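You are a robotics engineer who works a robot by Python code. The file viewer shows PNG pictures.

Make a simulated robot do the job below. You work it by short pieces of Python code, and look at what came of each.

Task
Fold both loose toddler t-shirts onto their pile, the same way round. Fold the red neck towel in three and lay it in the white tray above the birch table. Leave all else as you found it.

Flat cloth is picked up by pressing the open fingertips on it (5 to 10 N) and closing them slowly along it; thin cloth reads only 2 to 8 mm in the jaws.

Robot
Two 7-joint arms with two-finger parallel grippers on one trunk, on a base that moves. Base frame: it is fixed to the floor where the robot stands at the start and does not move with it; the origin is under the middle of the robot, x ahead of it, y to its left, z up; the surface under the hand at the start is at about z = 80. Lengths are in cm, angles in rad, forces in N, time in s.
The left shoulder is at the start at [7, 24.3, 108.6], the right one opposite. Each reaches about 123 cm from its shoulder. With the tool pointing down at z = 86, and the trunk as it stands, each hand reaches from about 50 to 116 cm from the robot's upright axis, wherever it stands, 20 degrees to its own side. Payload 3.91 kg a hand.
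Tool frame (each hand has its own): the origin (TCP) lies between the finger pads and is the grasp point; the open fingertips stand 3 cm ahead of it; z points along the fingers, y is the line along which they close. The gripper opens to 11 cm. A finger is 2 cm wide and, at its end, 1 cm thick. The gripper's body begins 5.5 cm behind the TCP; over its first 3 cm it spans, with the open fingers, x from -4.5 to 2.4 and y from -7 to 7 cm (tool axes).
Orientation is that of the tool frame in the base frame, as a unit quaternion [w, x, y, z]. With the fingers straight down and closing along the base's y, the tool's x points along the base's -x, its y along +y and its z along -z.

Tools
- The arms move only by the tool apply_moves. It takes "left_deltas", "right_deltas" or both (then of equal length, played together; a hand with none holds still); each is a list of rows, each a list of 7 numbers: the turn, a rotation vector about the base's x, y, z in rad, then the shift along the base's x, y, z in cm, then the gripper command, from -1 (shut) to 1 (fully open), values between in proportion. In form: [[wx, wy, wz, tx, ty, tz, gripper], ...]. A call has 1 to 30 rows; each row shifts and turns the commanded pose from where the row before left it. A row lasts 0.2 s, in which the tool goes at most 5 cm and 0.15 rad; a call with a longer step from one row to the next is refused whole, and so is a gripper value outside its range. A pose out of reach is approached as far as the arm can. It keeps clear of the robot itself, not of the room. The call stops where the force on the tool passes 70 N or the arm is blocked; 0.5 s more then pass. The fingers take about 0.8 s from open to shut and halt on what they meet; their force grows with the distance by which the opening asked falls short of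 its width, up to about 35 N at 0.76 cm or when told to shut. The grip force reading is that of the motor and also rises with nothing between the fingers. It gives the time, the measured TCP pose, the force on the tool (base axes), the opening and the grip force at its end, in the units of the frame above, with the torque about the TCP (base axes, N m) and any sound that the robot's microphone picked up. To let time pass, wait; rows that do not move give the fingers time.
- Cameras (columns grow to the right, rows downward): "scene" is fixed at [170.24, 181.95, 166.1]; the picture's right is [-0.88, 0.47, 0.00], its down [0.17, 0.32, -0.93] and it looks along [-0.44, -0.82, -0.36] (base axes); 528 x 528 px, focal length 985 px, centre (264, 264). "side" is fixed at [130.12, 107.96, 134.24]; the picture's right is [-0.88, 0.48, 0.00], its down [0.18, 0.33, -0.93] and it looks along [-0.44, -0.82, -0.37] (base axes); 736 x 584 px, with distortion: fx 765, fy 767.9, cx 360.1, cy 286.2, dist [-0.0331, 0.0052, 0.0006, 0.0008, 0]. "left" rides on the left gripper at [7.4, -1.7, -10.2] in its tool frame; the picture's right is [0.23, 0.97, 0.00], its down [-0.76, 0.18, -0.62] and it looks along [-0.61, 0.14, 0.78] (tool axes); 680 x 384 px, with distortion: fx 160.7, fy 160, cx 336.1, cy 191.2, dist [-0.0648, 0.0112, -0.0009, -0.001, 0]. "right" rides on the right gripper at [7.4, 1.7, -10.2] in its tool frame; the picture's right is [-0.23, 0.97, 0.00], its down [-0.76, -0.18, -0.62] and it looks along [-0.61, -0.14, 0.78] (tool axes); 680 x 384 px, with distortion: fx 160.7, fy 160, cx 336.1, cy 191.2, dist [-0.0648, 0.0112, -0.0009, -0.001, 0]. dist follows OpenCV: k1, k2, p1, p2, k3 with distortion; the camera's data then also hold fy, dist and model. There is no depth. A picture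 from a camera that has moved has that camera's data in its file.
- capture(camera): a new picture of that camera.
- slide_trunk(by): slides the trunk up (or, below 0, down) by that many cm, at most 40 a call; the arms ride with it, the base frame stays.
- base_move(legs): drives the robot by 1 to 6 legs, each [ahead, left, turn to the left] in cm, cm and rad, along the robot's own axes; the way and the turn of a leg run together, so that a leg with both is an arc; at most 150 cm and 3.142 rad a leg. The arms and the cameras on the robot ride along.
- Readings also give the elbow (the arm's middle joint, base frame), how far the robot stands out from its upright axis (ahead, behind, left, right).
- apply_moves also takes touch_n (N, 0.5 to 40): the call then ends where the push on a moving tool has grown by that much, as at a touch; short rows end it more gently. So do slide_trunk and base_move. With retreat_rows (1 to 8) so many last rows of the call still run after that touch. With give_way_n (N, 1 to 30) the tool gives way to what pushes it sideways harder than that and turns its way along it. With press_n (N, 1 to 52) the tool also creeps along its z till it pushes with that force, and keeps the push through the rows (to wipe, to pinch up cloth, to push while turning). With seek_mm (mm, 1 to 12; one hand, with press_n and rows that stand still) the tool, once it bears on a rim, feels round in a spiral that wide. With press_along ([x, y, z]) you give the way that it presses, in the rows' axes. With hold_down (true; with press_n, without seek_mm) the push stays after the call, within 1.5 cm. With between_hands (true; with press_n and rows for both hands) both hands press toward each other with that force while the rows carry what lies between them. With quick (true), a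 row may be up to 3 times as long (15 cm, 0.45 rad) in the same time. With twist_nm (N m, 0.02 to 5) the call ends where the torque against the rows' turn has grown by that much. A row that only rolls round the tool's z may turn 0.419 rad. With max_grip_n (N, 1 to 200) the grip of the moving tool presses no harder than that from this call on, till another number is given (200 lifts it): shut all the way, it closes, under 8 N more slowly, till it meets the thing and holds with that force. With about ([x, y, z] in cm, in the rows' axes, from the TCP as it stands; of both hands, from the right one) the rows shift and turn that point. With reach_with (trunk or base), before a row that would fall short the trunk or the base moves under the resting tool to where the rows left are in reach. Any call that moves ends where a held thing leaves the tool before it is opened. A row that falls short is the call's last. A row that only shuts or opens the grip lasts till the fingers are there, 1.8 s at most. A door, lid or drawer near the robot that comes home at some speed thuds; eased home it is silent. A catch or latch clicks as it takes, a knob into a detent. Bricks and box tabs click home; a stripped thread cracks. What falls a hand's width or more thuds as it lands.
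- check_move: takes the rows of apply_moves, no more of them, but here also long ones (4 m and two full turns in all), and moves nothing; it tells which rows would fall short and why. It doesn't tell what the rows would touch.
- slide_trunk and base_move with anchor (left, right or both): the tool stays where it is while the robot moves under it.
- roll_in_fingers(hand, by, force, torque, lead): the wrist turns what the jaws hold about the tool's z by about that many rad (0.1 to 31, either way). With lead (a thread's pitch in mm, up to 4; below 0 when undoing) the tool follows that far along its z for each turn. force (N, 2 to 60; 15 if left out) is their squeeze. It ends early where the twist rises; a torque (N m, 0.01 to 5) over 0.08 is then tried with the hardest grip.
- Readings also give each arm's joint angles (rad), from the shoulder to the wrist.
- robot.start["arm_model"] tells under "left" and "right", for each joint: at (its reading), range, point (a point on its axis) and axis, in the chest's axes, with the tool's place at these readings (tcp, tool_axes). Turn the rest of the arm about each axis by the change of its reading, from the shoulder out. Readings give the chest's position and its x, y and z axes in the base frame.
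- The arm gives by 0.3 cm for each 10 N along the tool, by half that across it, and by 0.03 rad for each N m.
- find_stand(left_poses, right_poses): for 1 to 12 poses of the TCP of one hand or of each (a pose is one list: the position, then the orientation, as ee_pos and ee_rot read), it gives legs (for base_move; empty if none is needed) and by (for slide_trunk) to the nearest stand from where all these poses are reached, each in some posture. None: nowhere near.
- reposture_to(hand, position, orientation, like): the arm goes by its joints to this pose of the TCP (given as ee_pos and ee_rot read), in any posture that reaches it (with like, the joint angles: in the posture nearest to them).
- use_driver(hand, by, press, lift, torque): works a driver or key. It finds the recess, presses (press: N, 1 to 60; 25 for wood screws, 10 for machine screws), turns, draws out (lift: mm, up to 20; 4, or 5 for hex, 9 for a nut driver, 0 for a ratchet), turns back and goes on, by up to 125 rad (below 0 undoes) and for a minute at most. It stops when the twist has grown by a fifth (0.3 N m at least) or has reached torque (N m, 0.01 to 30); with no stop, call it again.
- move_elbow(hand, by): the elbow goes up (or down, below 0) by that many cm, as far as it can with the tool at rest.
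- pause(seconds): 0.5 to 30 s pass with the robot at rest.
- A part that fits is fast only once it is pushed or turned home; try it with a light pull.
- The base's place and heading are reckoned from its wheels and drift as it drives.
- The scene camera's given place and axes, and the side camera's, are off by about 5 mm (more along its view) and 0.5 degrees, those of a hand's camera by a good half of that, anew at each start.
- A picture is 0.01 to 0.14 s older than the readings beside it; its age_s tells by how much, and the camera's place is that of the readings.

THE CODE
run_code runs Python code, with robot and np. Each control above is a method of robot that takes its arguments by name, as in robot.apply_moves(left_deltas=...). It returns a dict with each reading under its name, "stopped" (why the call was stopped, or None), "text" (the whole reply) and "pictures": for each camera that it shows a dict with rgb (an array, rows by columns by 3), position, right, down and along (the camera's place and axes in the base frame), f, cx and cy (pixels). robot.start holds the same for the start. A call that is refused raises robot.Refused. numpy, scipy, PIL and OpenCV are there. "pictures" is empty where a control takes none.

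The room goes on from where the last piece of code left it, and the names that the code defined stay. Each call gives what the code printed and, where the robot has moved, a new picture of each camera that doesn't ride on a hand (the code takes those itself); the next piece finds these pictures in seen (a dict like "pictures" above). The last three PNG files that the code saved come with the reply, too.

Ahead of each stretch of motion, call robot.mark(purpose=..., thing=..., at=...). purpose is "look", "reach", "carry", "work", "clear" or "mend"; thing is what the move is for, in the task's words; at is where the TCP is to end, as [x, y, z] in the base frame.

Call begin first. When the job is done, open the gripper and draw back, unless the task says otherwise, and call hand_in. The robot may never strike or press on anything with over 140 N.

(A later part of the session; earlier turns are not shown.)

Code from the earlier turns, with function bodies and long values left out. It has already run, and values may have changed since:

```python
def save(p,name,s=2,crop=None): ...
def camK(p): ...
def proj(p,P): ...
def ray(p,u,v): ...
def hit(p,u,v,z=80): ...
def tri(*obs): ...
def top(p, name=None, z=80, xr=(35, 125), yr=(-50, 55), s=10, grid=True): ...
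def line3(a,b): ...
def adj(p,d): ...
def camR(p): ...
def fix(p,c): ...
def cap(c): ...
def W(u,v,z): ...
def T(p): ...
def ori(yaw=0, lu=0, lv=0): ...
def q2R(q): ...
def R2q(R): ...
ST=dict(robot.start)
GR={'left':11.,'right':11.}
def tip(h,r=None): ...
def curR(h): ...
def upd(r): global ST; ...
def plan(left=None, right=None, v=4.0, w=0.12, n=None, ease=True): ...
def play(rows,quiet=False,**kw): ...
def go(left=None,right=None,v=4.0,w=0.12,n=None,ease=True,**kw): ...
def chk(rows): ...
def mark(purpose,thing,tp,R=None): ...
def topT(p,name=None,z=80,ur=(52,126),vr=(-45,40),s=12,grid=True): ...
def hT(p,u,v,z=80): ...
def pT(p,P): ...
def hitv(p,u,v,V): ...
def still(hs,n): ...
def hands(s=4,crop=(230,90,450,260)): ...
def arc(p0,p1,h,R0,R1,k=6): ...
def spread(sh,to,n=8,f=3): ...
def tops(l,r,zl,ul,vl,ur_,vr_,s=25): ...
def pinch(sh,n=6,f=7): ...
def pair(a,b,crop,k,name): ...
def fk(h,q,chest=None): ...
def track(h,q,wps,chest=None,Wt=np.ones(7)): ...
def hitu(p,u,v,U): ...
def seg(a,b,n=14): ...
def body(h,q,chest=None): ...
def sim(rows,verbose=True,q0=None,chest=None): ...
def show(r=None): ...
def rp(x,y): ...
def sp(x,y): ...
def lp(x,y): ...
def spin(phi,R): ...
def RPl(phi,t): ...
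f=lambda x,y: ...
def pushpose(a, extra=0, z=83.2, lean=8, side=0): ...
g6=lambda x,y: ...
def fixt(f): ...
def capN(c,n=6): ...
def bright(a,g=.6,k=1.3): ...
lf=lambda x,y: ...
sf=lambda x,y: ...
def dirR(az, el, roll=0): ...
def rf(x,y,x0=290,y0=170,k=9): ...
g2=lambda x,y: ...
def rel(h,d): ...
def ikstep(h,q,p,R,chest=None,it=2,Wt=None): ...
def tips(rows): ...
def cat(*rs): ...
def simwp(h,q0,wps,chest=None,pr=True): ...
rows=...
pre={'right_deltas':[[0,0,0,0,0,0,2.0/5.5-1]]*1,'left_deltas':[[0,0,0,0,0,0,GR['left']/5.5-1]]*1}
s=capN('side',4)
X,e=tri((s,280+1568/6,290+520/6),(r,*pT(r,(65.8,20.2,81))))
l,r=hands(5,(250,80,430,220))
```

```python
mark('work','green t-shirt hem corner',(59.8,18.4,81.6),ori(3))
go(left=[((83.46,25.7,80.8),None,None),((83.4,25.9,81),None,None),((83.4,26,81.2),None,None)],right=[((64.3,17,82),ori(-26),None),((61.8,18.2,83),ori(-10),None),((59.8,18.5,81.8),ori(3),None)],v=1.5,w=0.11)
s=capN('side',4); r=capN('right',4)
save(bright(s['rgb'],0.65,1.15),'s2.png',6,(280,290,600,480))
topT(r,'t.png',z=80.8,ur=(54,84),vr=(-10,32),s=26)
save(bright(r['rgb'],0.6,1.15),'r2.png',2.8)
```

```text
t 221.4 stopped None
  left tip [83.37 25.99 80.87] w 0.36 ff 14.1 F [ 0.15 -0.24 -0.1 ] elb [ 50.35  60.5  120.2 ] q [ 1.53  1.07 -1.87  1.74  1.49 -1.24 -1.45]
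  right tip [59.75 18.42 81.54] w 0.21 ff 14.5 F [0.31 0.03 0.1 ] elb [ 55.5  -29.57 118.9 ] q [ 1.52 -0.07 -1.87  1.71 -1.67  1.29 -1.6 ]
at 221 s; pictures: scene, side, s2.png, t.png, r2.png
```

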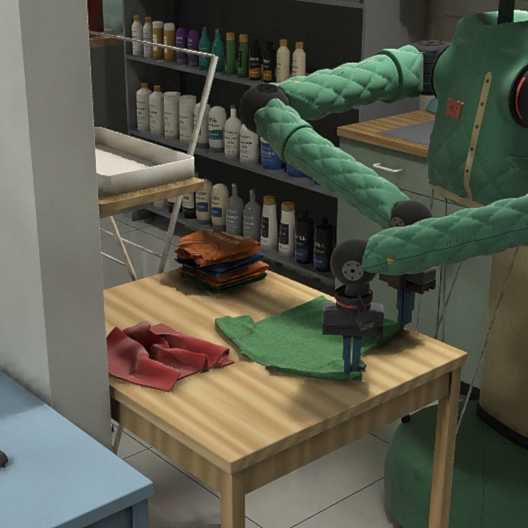

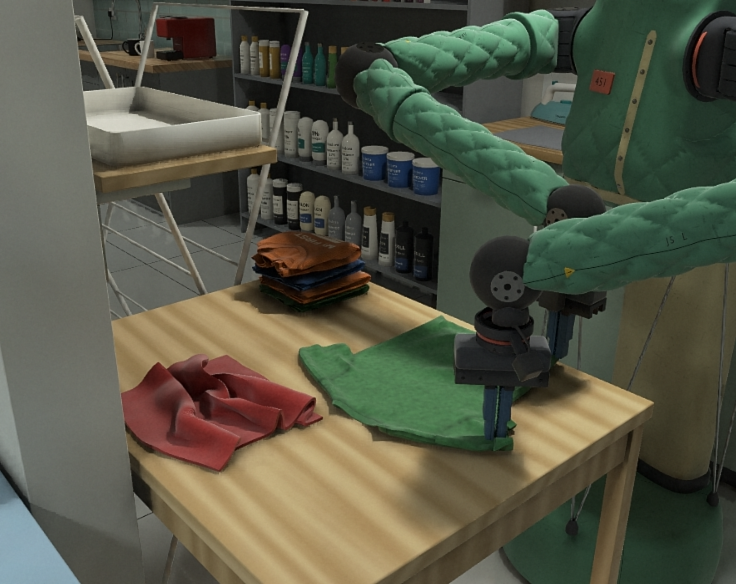

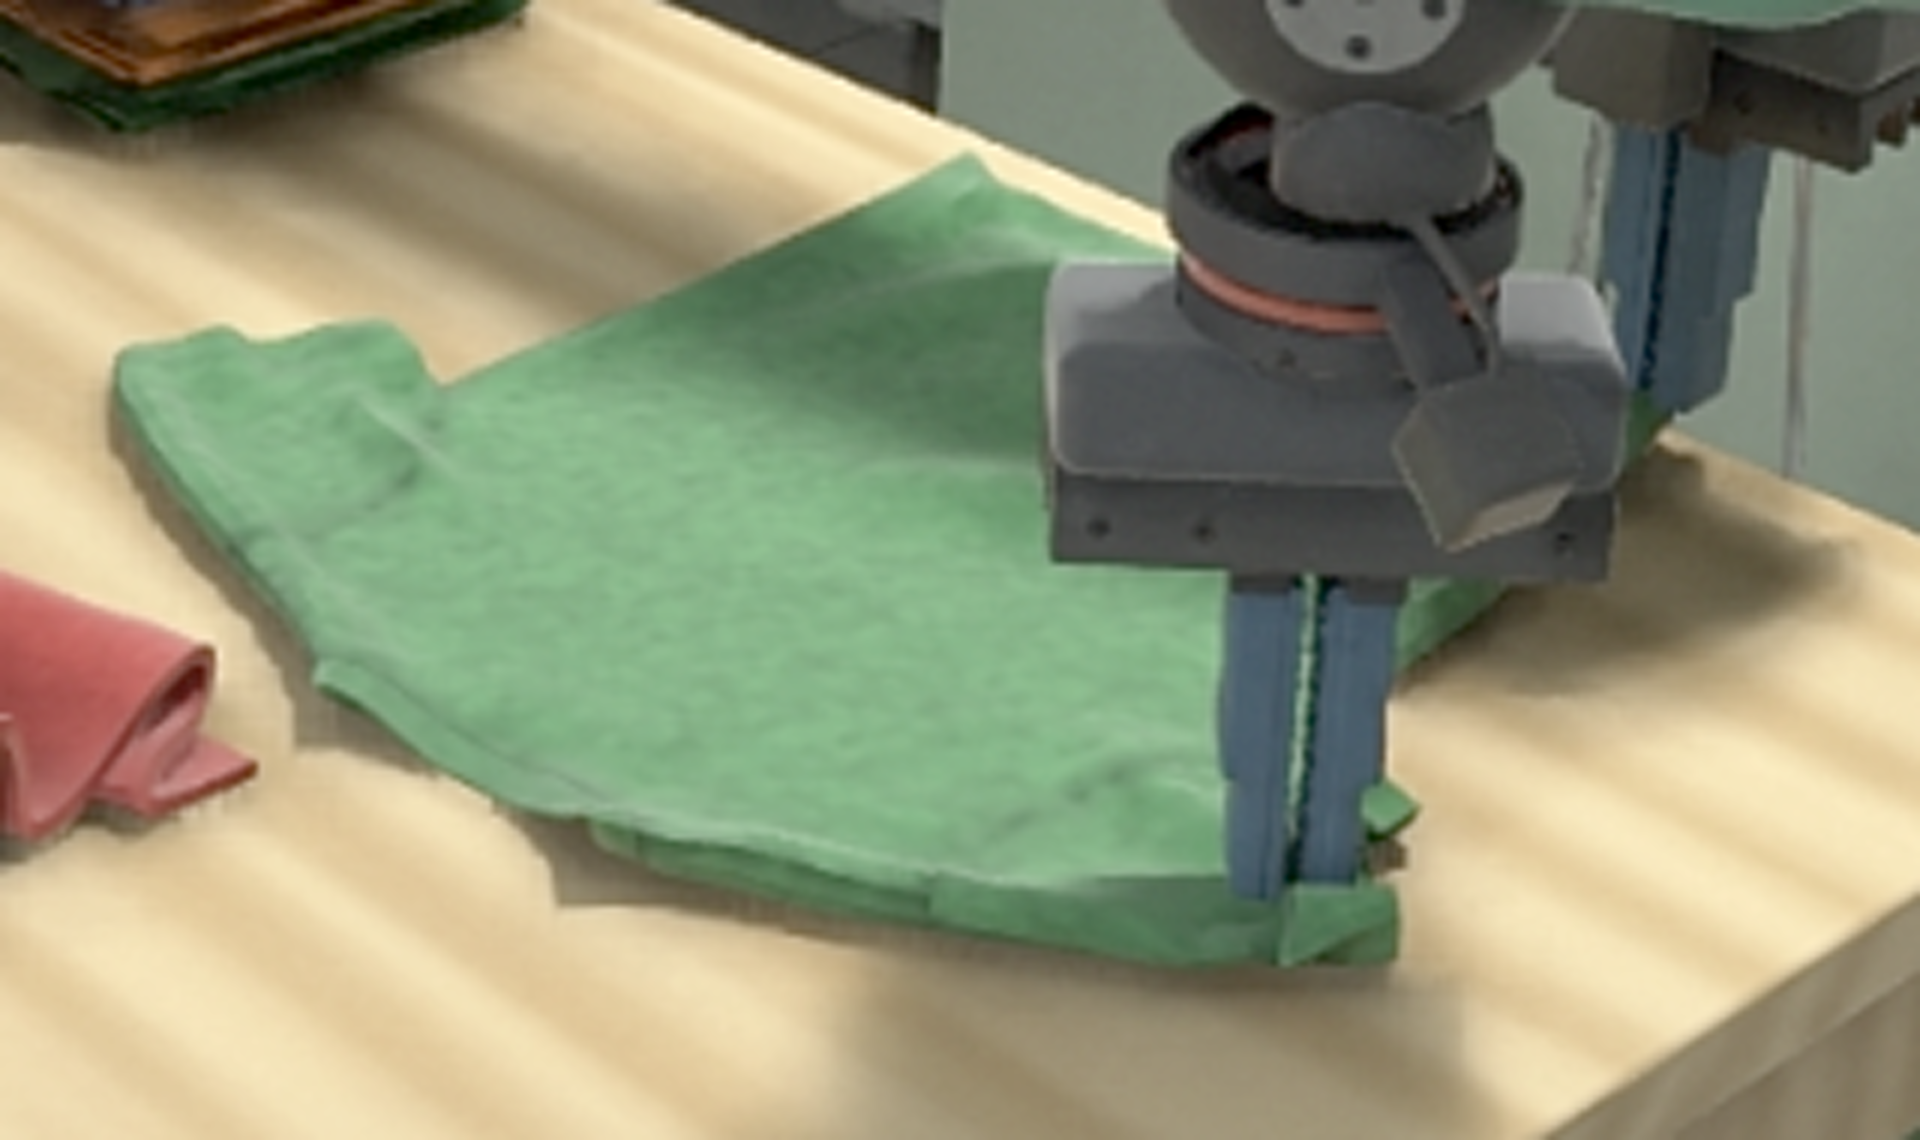

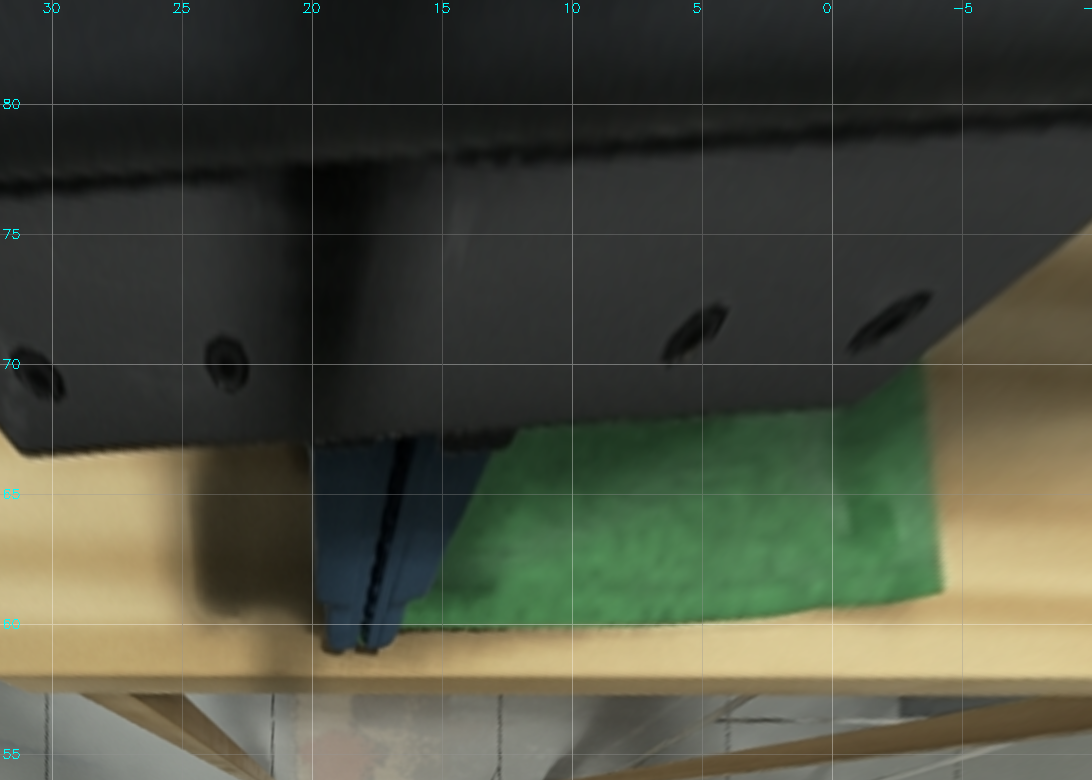

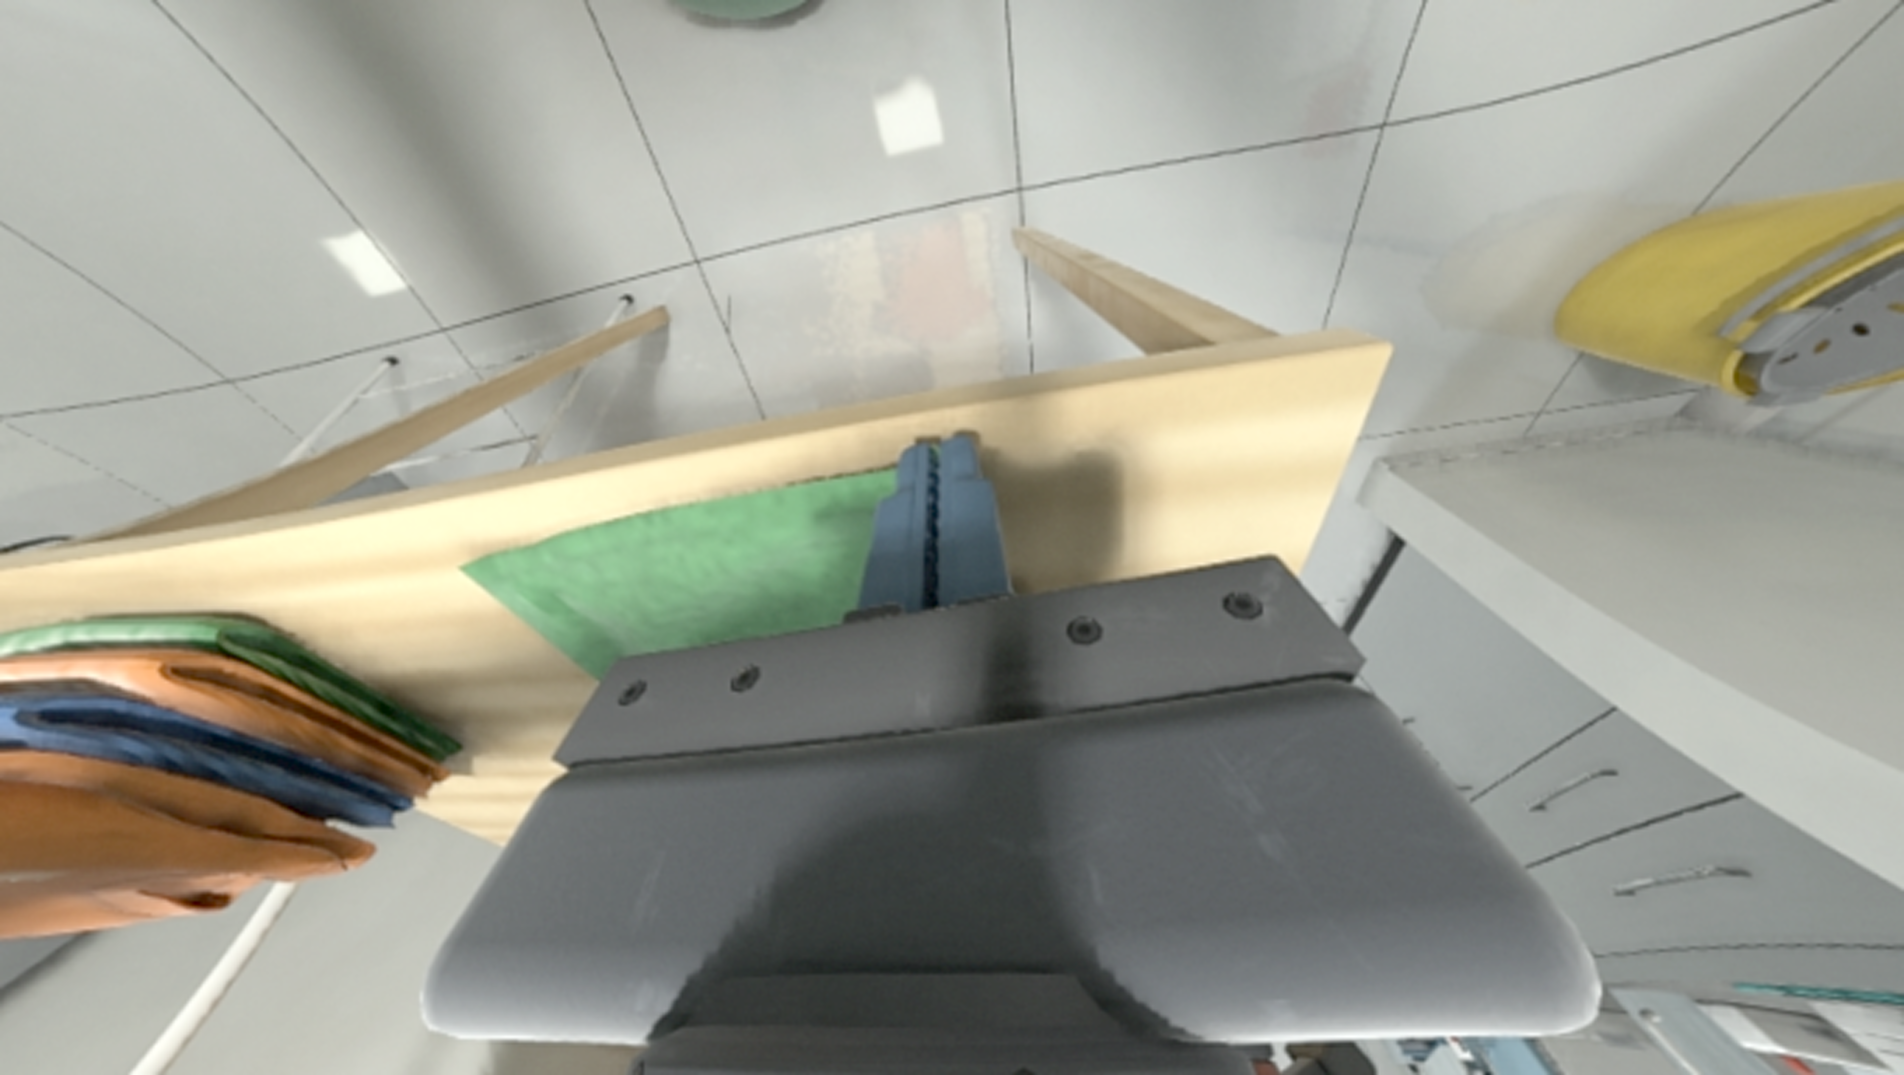

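```python
L0=tip('left');R0=tip('right')
LA=arc(L0,(84.2,7.0,82.3),7.5,curR('left'),ori(-135,0,-45))
RA=arc(R0,(60.1,12.6,81.4),2.4,curR('right'),ori(3,0,-45))
rows=plan(left=LA,right=RA,v=2.6,w=0.11)
print(robot.check_move(**rows)['text'][:200]);sim(rows)
```

```text
every row is in reach
11 rows; tight: {'left joint': (0.15, 10, 6), 'left table': (4.89, 10, 'body'), 'right rack': (3.25, 4, 'upper'), 'right table': (3.25, 10, 'body')}
    left elbow [ 65.72  32.62 121.01] [ 1.58  0.47 -2.05  1.51  1.36 -1.85 -1.09]
    right elbow [ 46.55 -50.59 105.85] [ 1.25  0.36 -1.72  1.91 -1.74  0.67 -1.92]
at 221 s; pictures: scene, side
```

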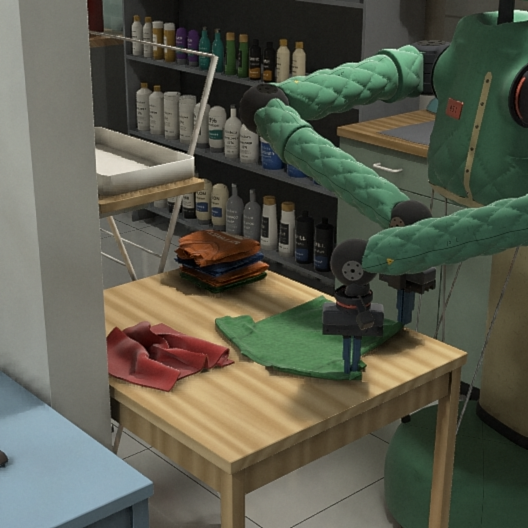

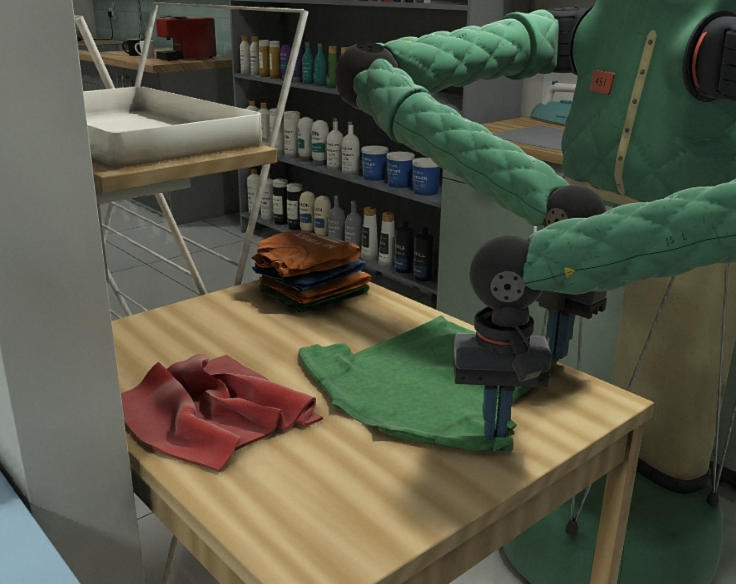

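```python
RA=arc(R0,(60.1,12.6,81.5),2.4,curR('right'),ori(3,-8,-50))
rows=plan(left=LA,right=RA,v=2.6,w=0.11);sim(rows)
mark('work','green t-shirt left side',(84.2,7,82.3),ori(-135,0,-45))
play(rows)
s=capN('side',4); r=capN('right',3)
save(bright(s['rgb'],0.65,1.15),'s2.png',6,(280,280,600,470))
save(bright(r['rgb'],0.6,1.15),'r2.png',6,(230,60,480,240))
print([k for k in ST if 'lean' in k])
```

```text
11 rows; tight: {'left joint': (0.15, 10, 6), 'left table': (4.89, 10, 'body'), 'right rack': (3.15, 3, 'upper'), 'right table': (2.3, 10, 'body')}
    left elbow [ 65.72  32.62 121.01] [ 1.58  0.47 -2.05  1.51  1.36 -1.85 -1.09]
    right elbow [ 45.5  -52.04 105.38] [ 1.24  0.39 -1.75  1.96 -1.99  0.53 -1.77]
t 224.1 stopped None
  left tip [84.18  7.02 82.34] w 0.33 ff 13.5 F [-0.2   0.04  0.  ] elb [ 65.32  32.48 121.4 ] q [ 1.58  0.47 -2.05  1.51  1.36 -1.85 -1.08]
  right tip [60.17 12.52 81.55] w 0.21 ff 14.9 F [-0.03  0.31  0.3 ] elb [ 45.15 -52.16 104.8 ] q [ 1.23  0.38 -1.74  1.96 -1.99  0.54 -1.78]
[]
at 224 s; pictures: scene, side, s2.png, r2.png
```

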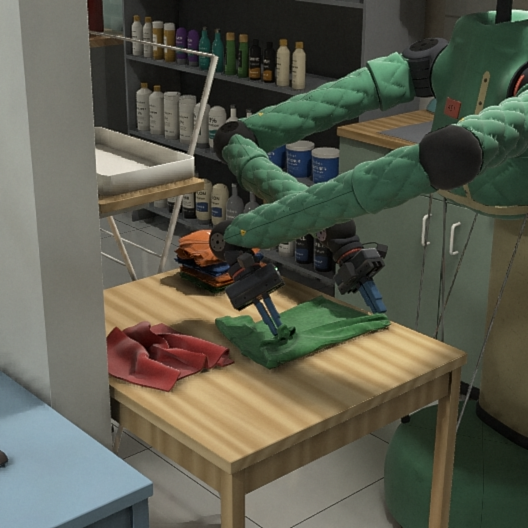

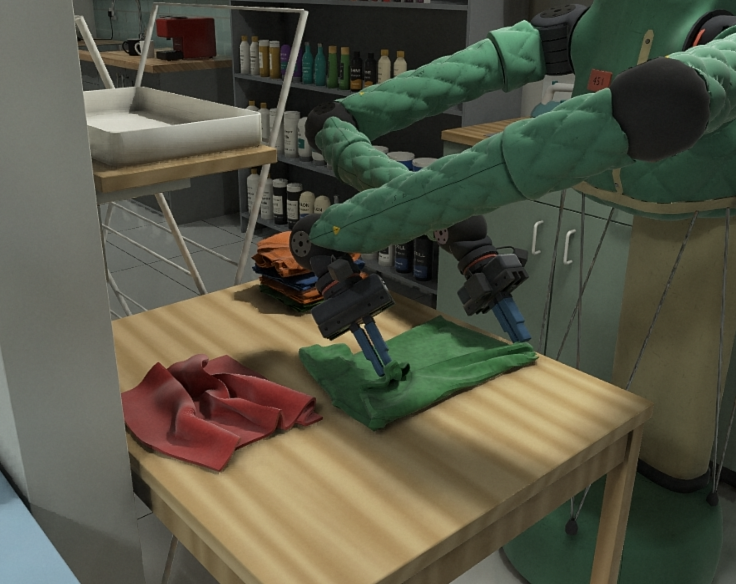

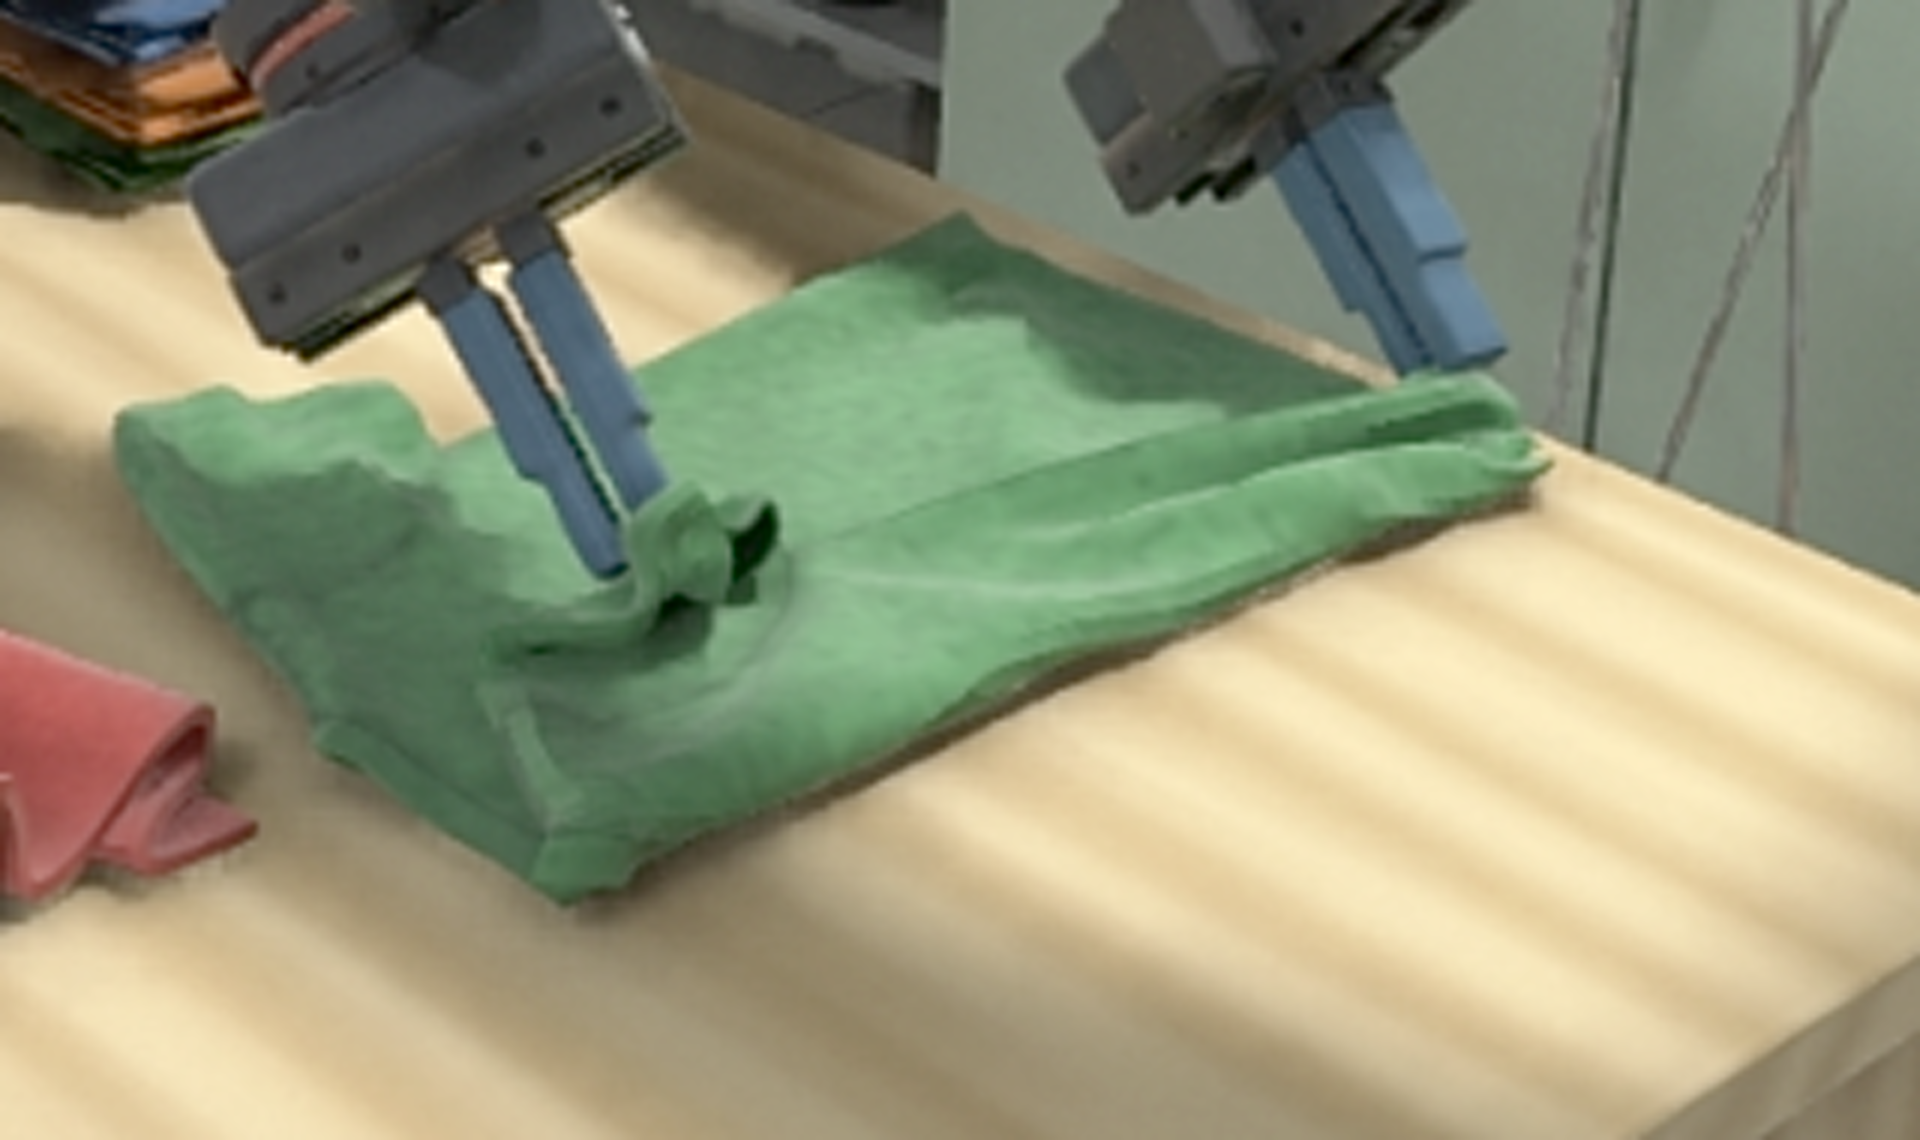

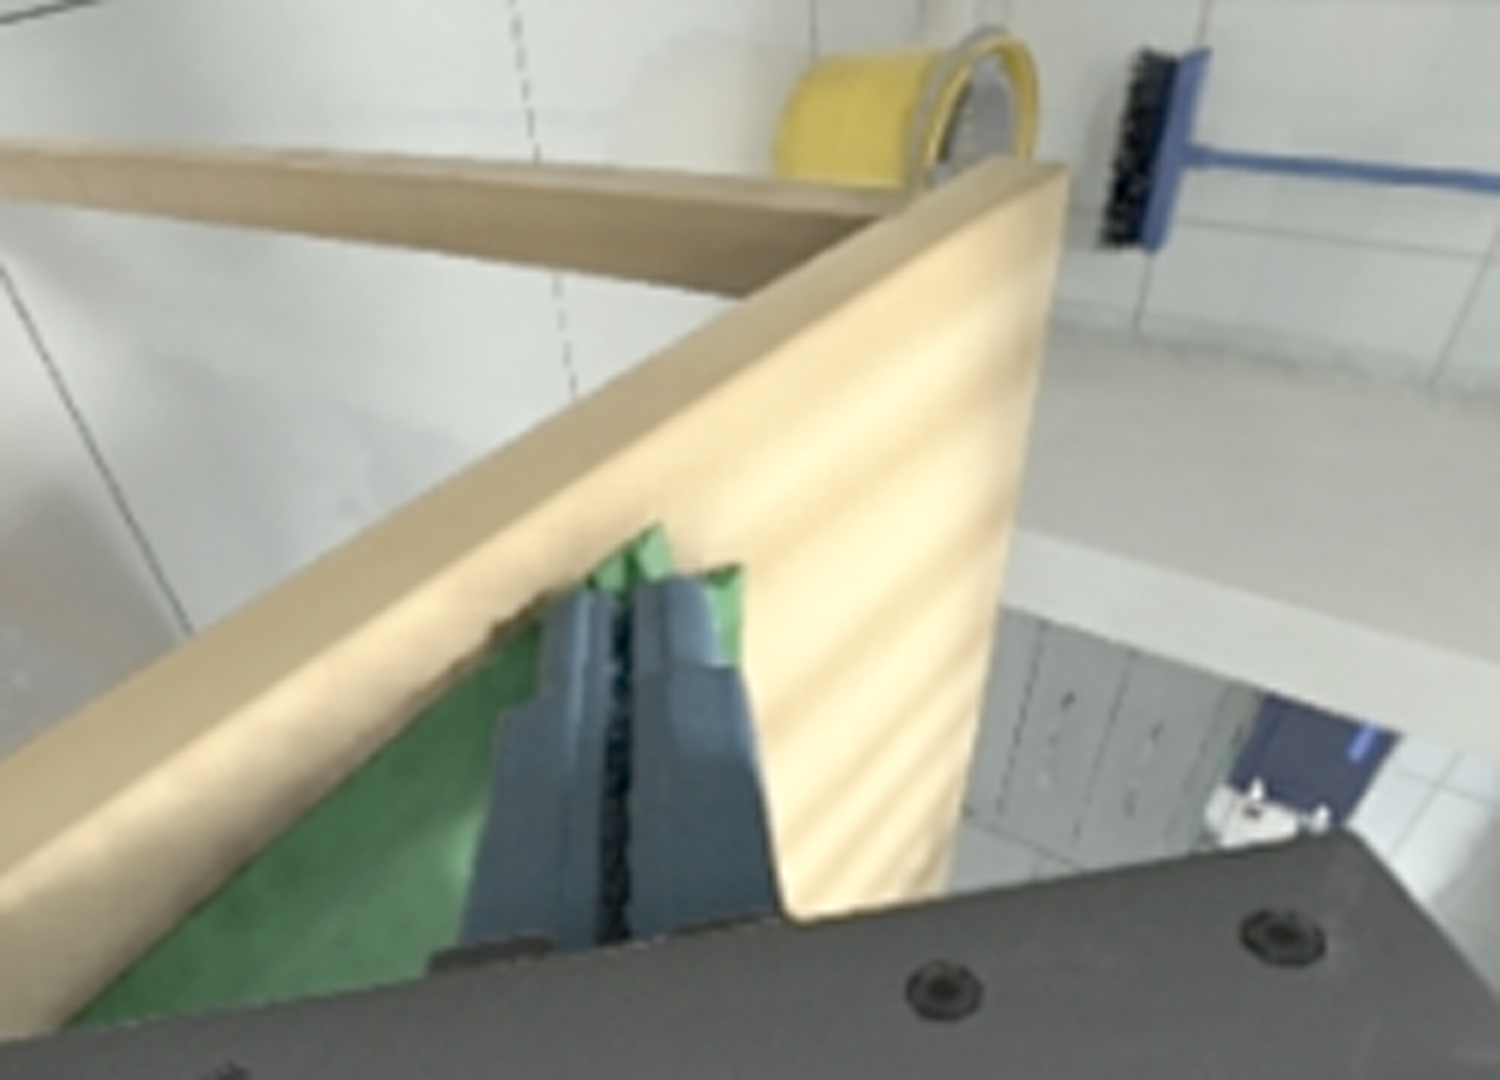

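```python
mark('clear','green t-shirt left side',(84.6,-2,87),ori(-165,0,-20))
play({h+'_deltas':[[0,0,0,0,0,0.17,1.8/5.5-1]]*3 for h in('left','right')},quiet=True)
rows=plan(left=[((84.2,4.3,86),None,2.0),((84.6,-1.5,87),ori(-165,0,-22),2.5)],right=[((59.9,9.8,85),None,2.0),((60.8,3,86),ori(3,-6,-25),2.4)],v=2.4,w=0.12)
sim(rows);play(rows)
s=capN('side',4); r=capN('right',3); l=capN('left',3)
save(bright(s['rgb'],0.65,1.15),'s2.png',6,(280,280,600,470))
save(bright(r['rgb'],0.6,1.15),'r2.png',4,(200,0,560,240))
topT(l,'t.png',z=80.8,ur=(70,100),vr=(-14,22),s=28)
```

```text
9 rows; tight: {'left joint': (0.13, 1, 6), 'left table': (6.59, 0, 'body'), 'right table': (3.82, 0, 'body')}
    left elbow [ 65.26  34.41 123.16] [ 1.61  0.51 -1.9   1.55  1.49 -1.62 -1.61]
    right elbow [ 47.6  -54.01 117.06] [ 1.48  0.41 -1.8   2.03 -1.83  0.92 -1.74]
t 227.5 stopped None
  left tip [84.53 -1.55 86.97] w 2.43 ff 0.0 F [0.02 0.1  0.  ] elb [ 64.94  34.   124.9 ] q [ 1.64  0.5  -1.95  1.56  1.51 -1.59 -1.61]
  right tip [60.69  2.98 86.  ] w 2.4 ff 0.0 F [-0.22 -0.05  0.3 ] elb [ 47.33 -53.87 117.7 ] q [ 1.49  0.41 -1.81  2.03 -1.83  0.91 -1.74]
at 228 s; pictures: scene, side, s2.png, r2.png, t.png
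```

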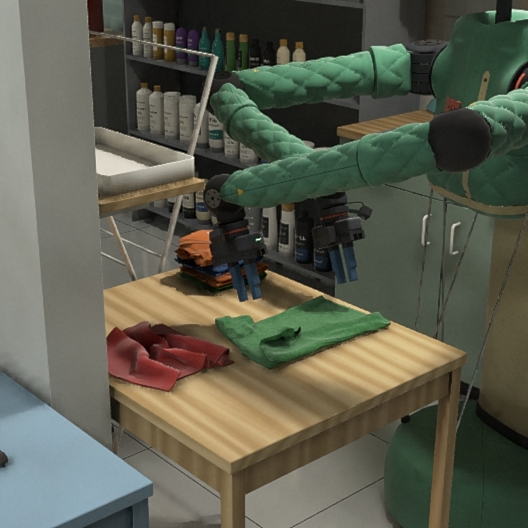

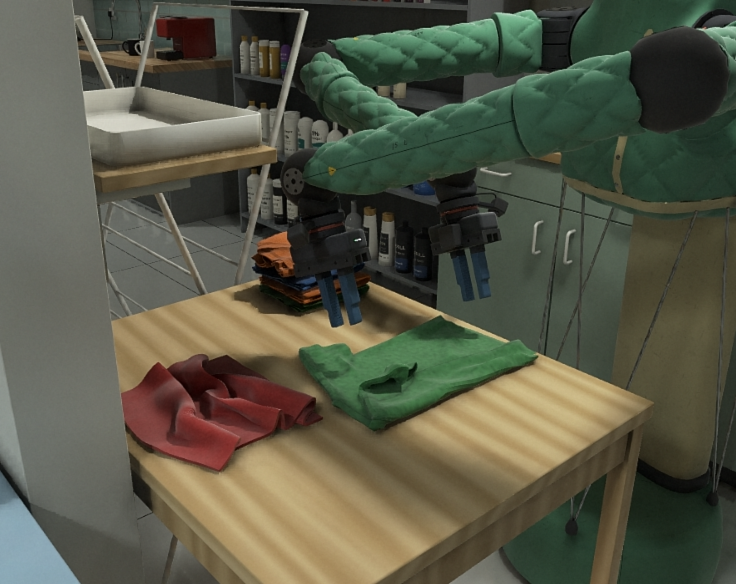

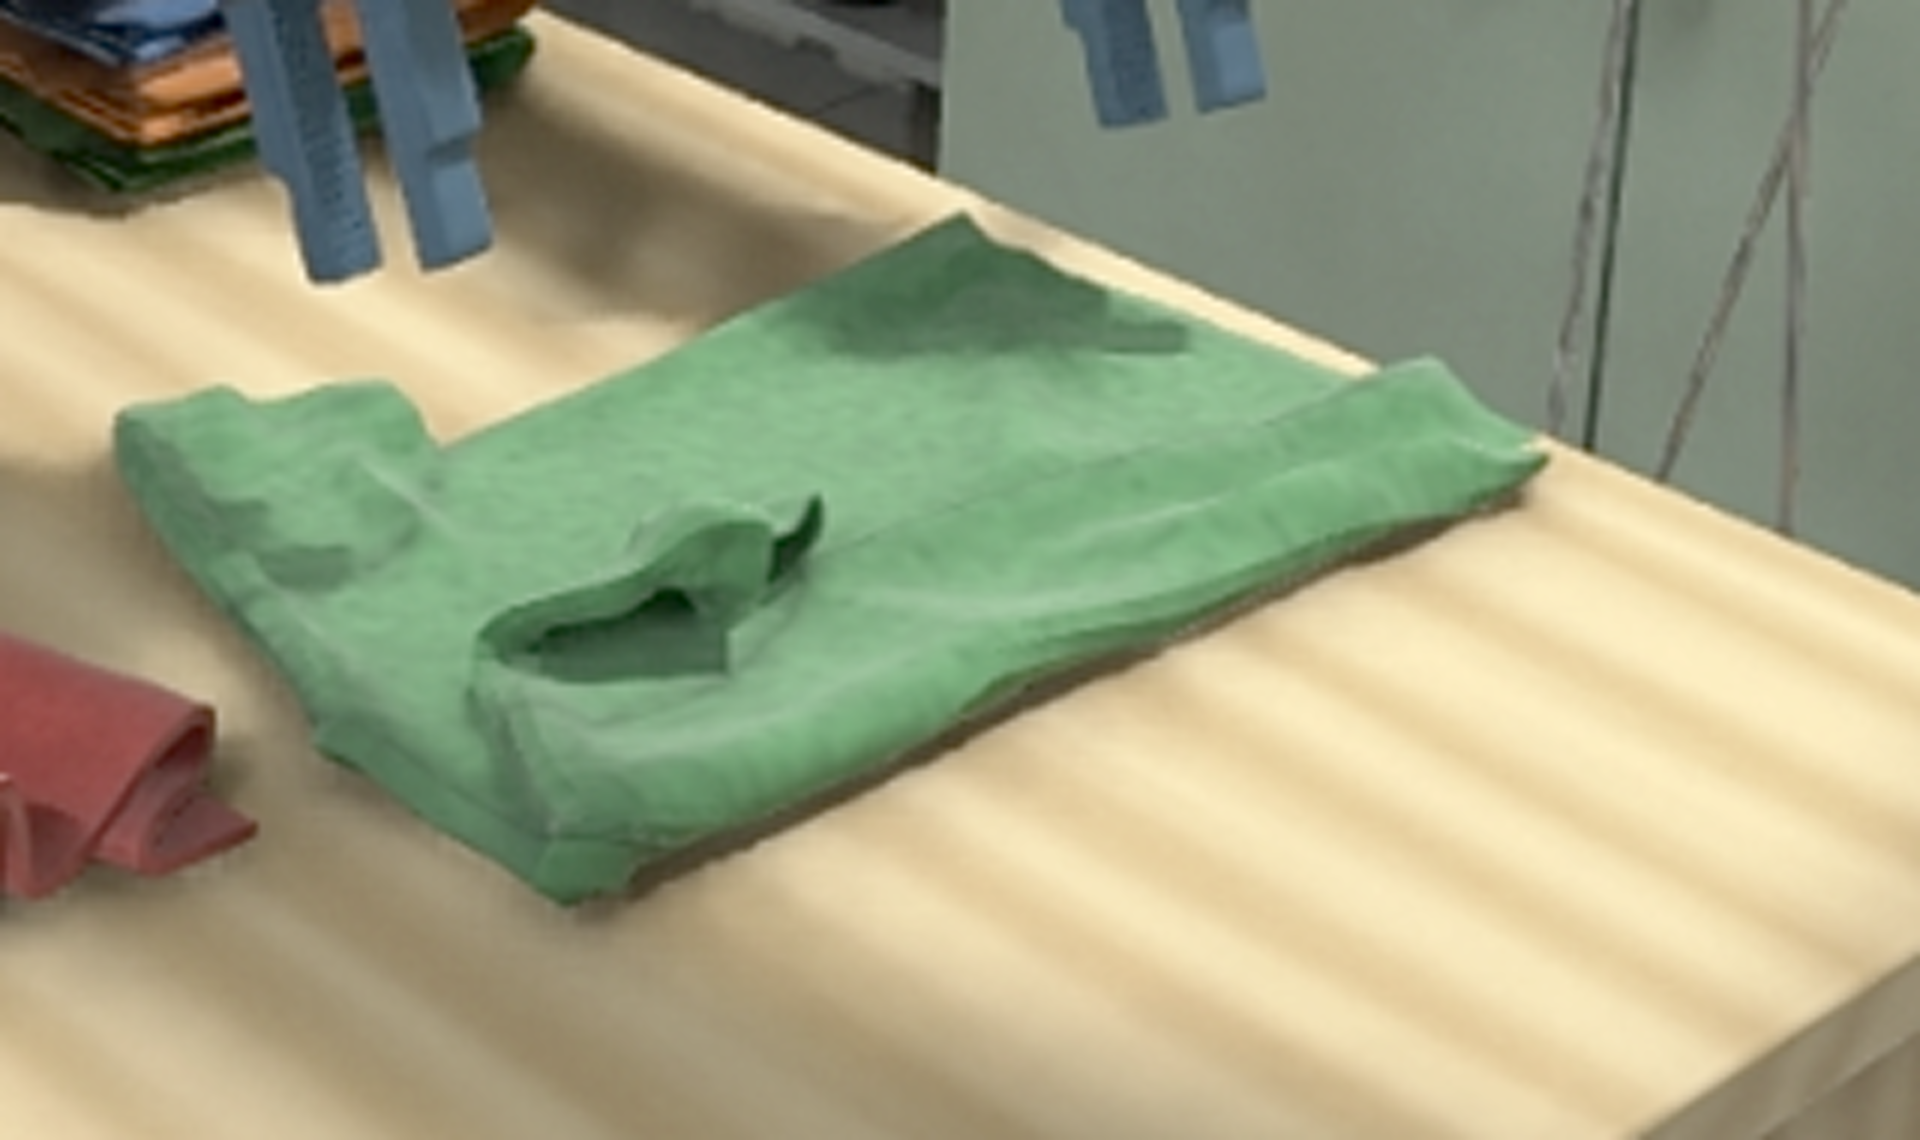

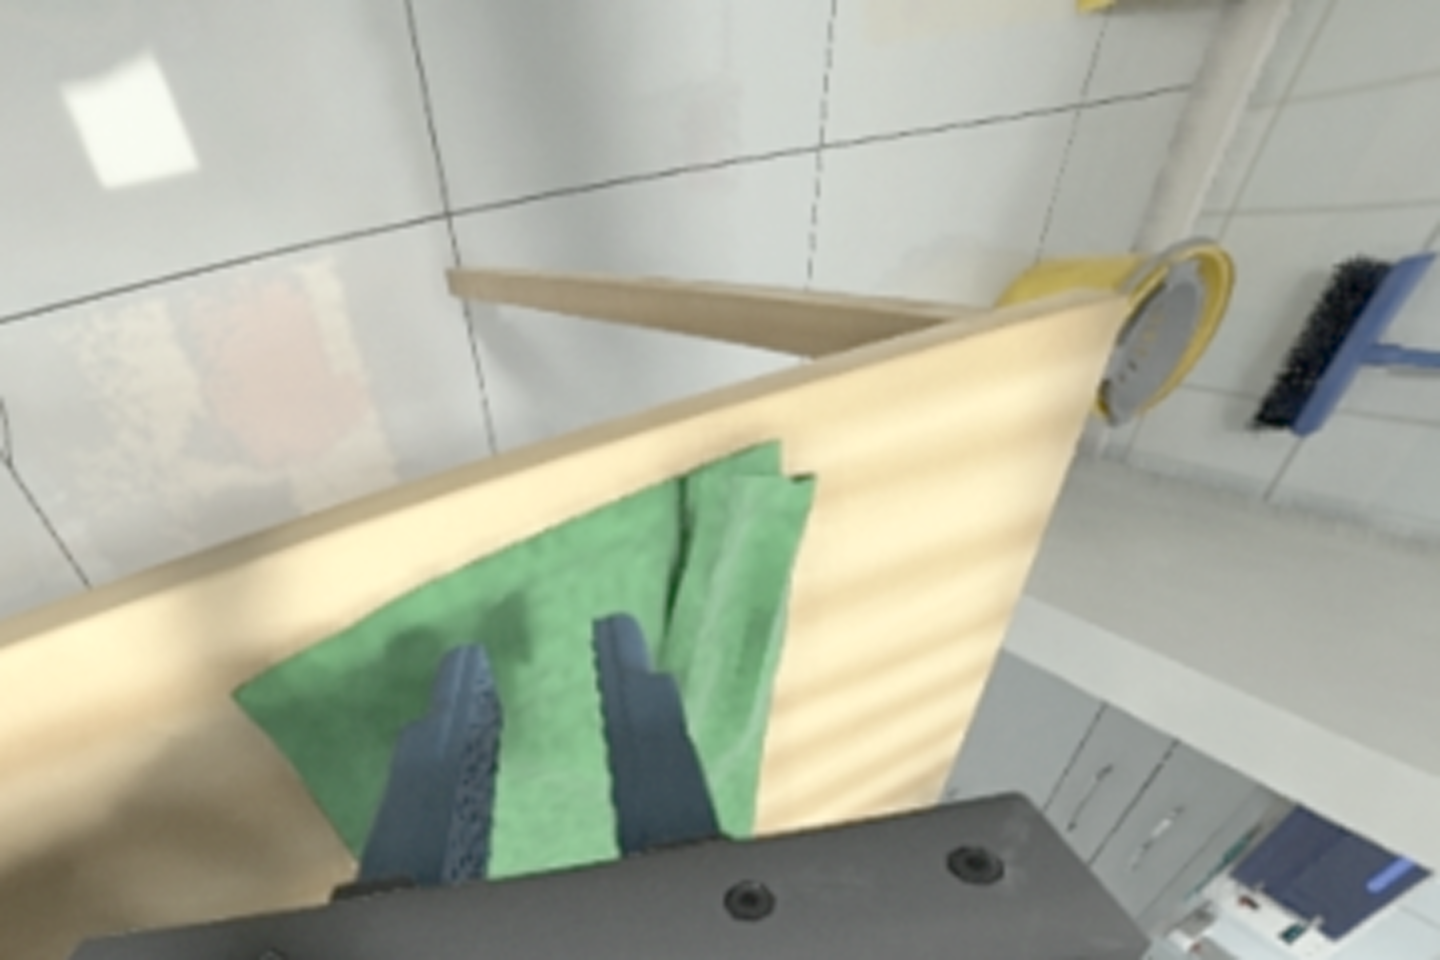

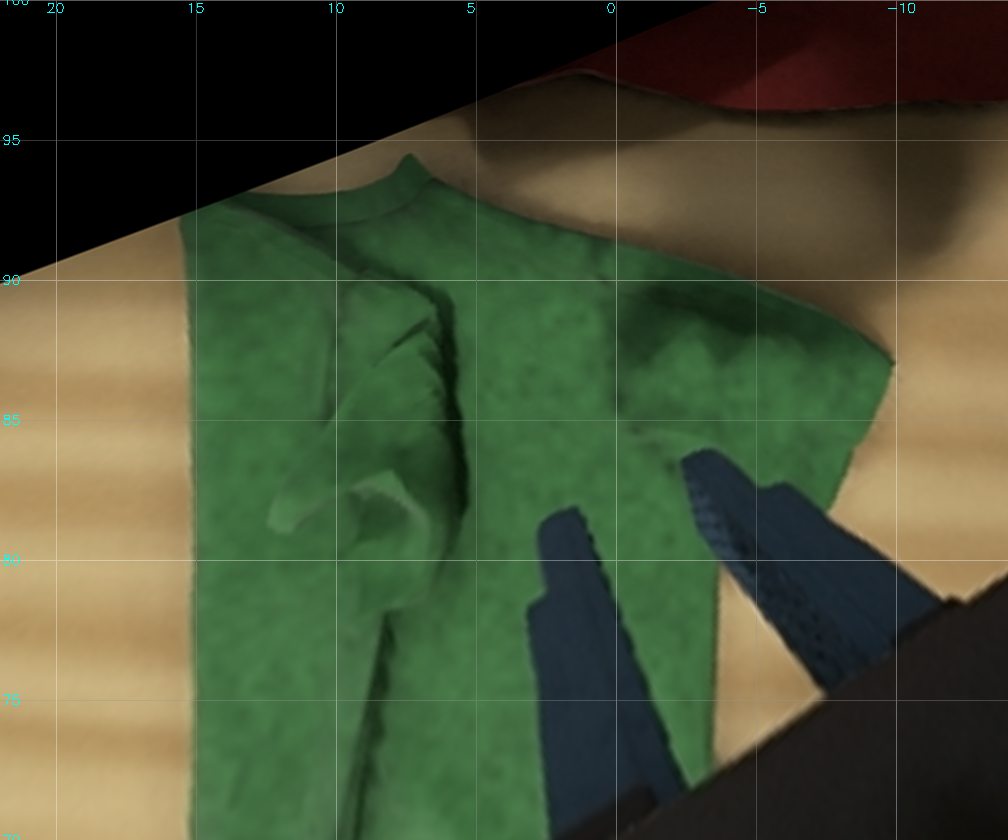

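```python
for nm,a,b in [('top corner',(400.8,385.3),(81.5,12.1,80.8)),('low corner',(416.3,362.8),(78.5,8.2,80.8)),('low corner b',(416.3,362.8),(78.5,9.5,80.8)),('pleat',(396,363.5),(82.8,8.3,80.8))]:
    X,e=tri((s,*a),(l,*pT(l,b)));print(nm,T(X),np.round(e,2))
topT(s,'t.png',z=80.3,ur=(56,100),vr=(-14,22),s=26)
save(bright(l['rgb'],0.6,1.2),'l2.png',7,(130,20,410,240))
```

```text
top corner [83.35 10.24 81.99] [1.22 1.22]
low corner [79.11  7.57 82.02] [0.15 0.15]
low corner b [79.68  8.29 82.63] [0.01 0.01]
pleat [83.29  7.27 83.03] [0.44 0.44]
at 228 s; pictures: t.png, l2.png
```

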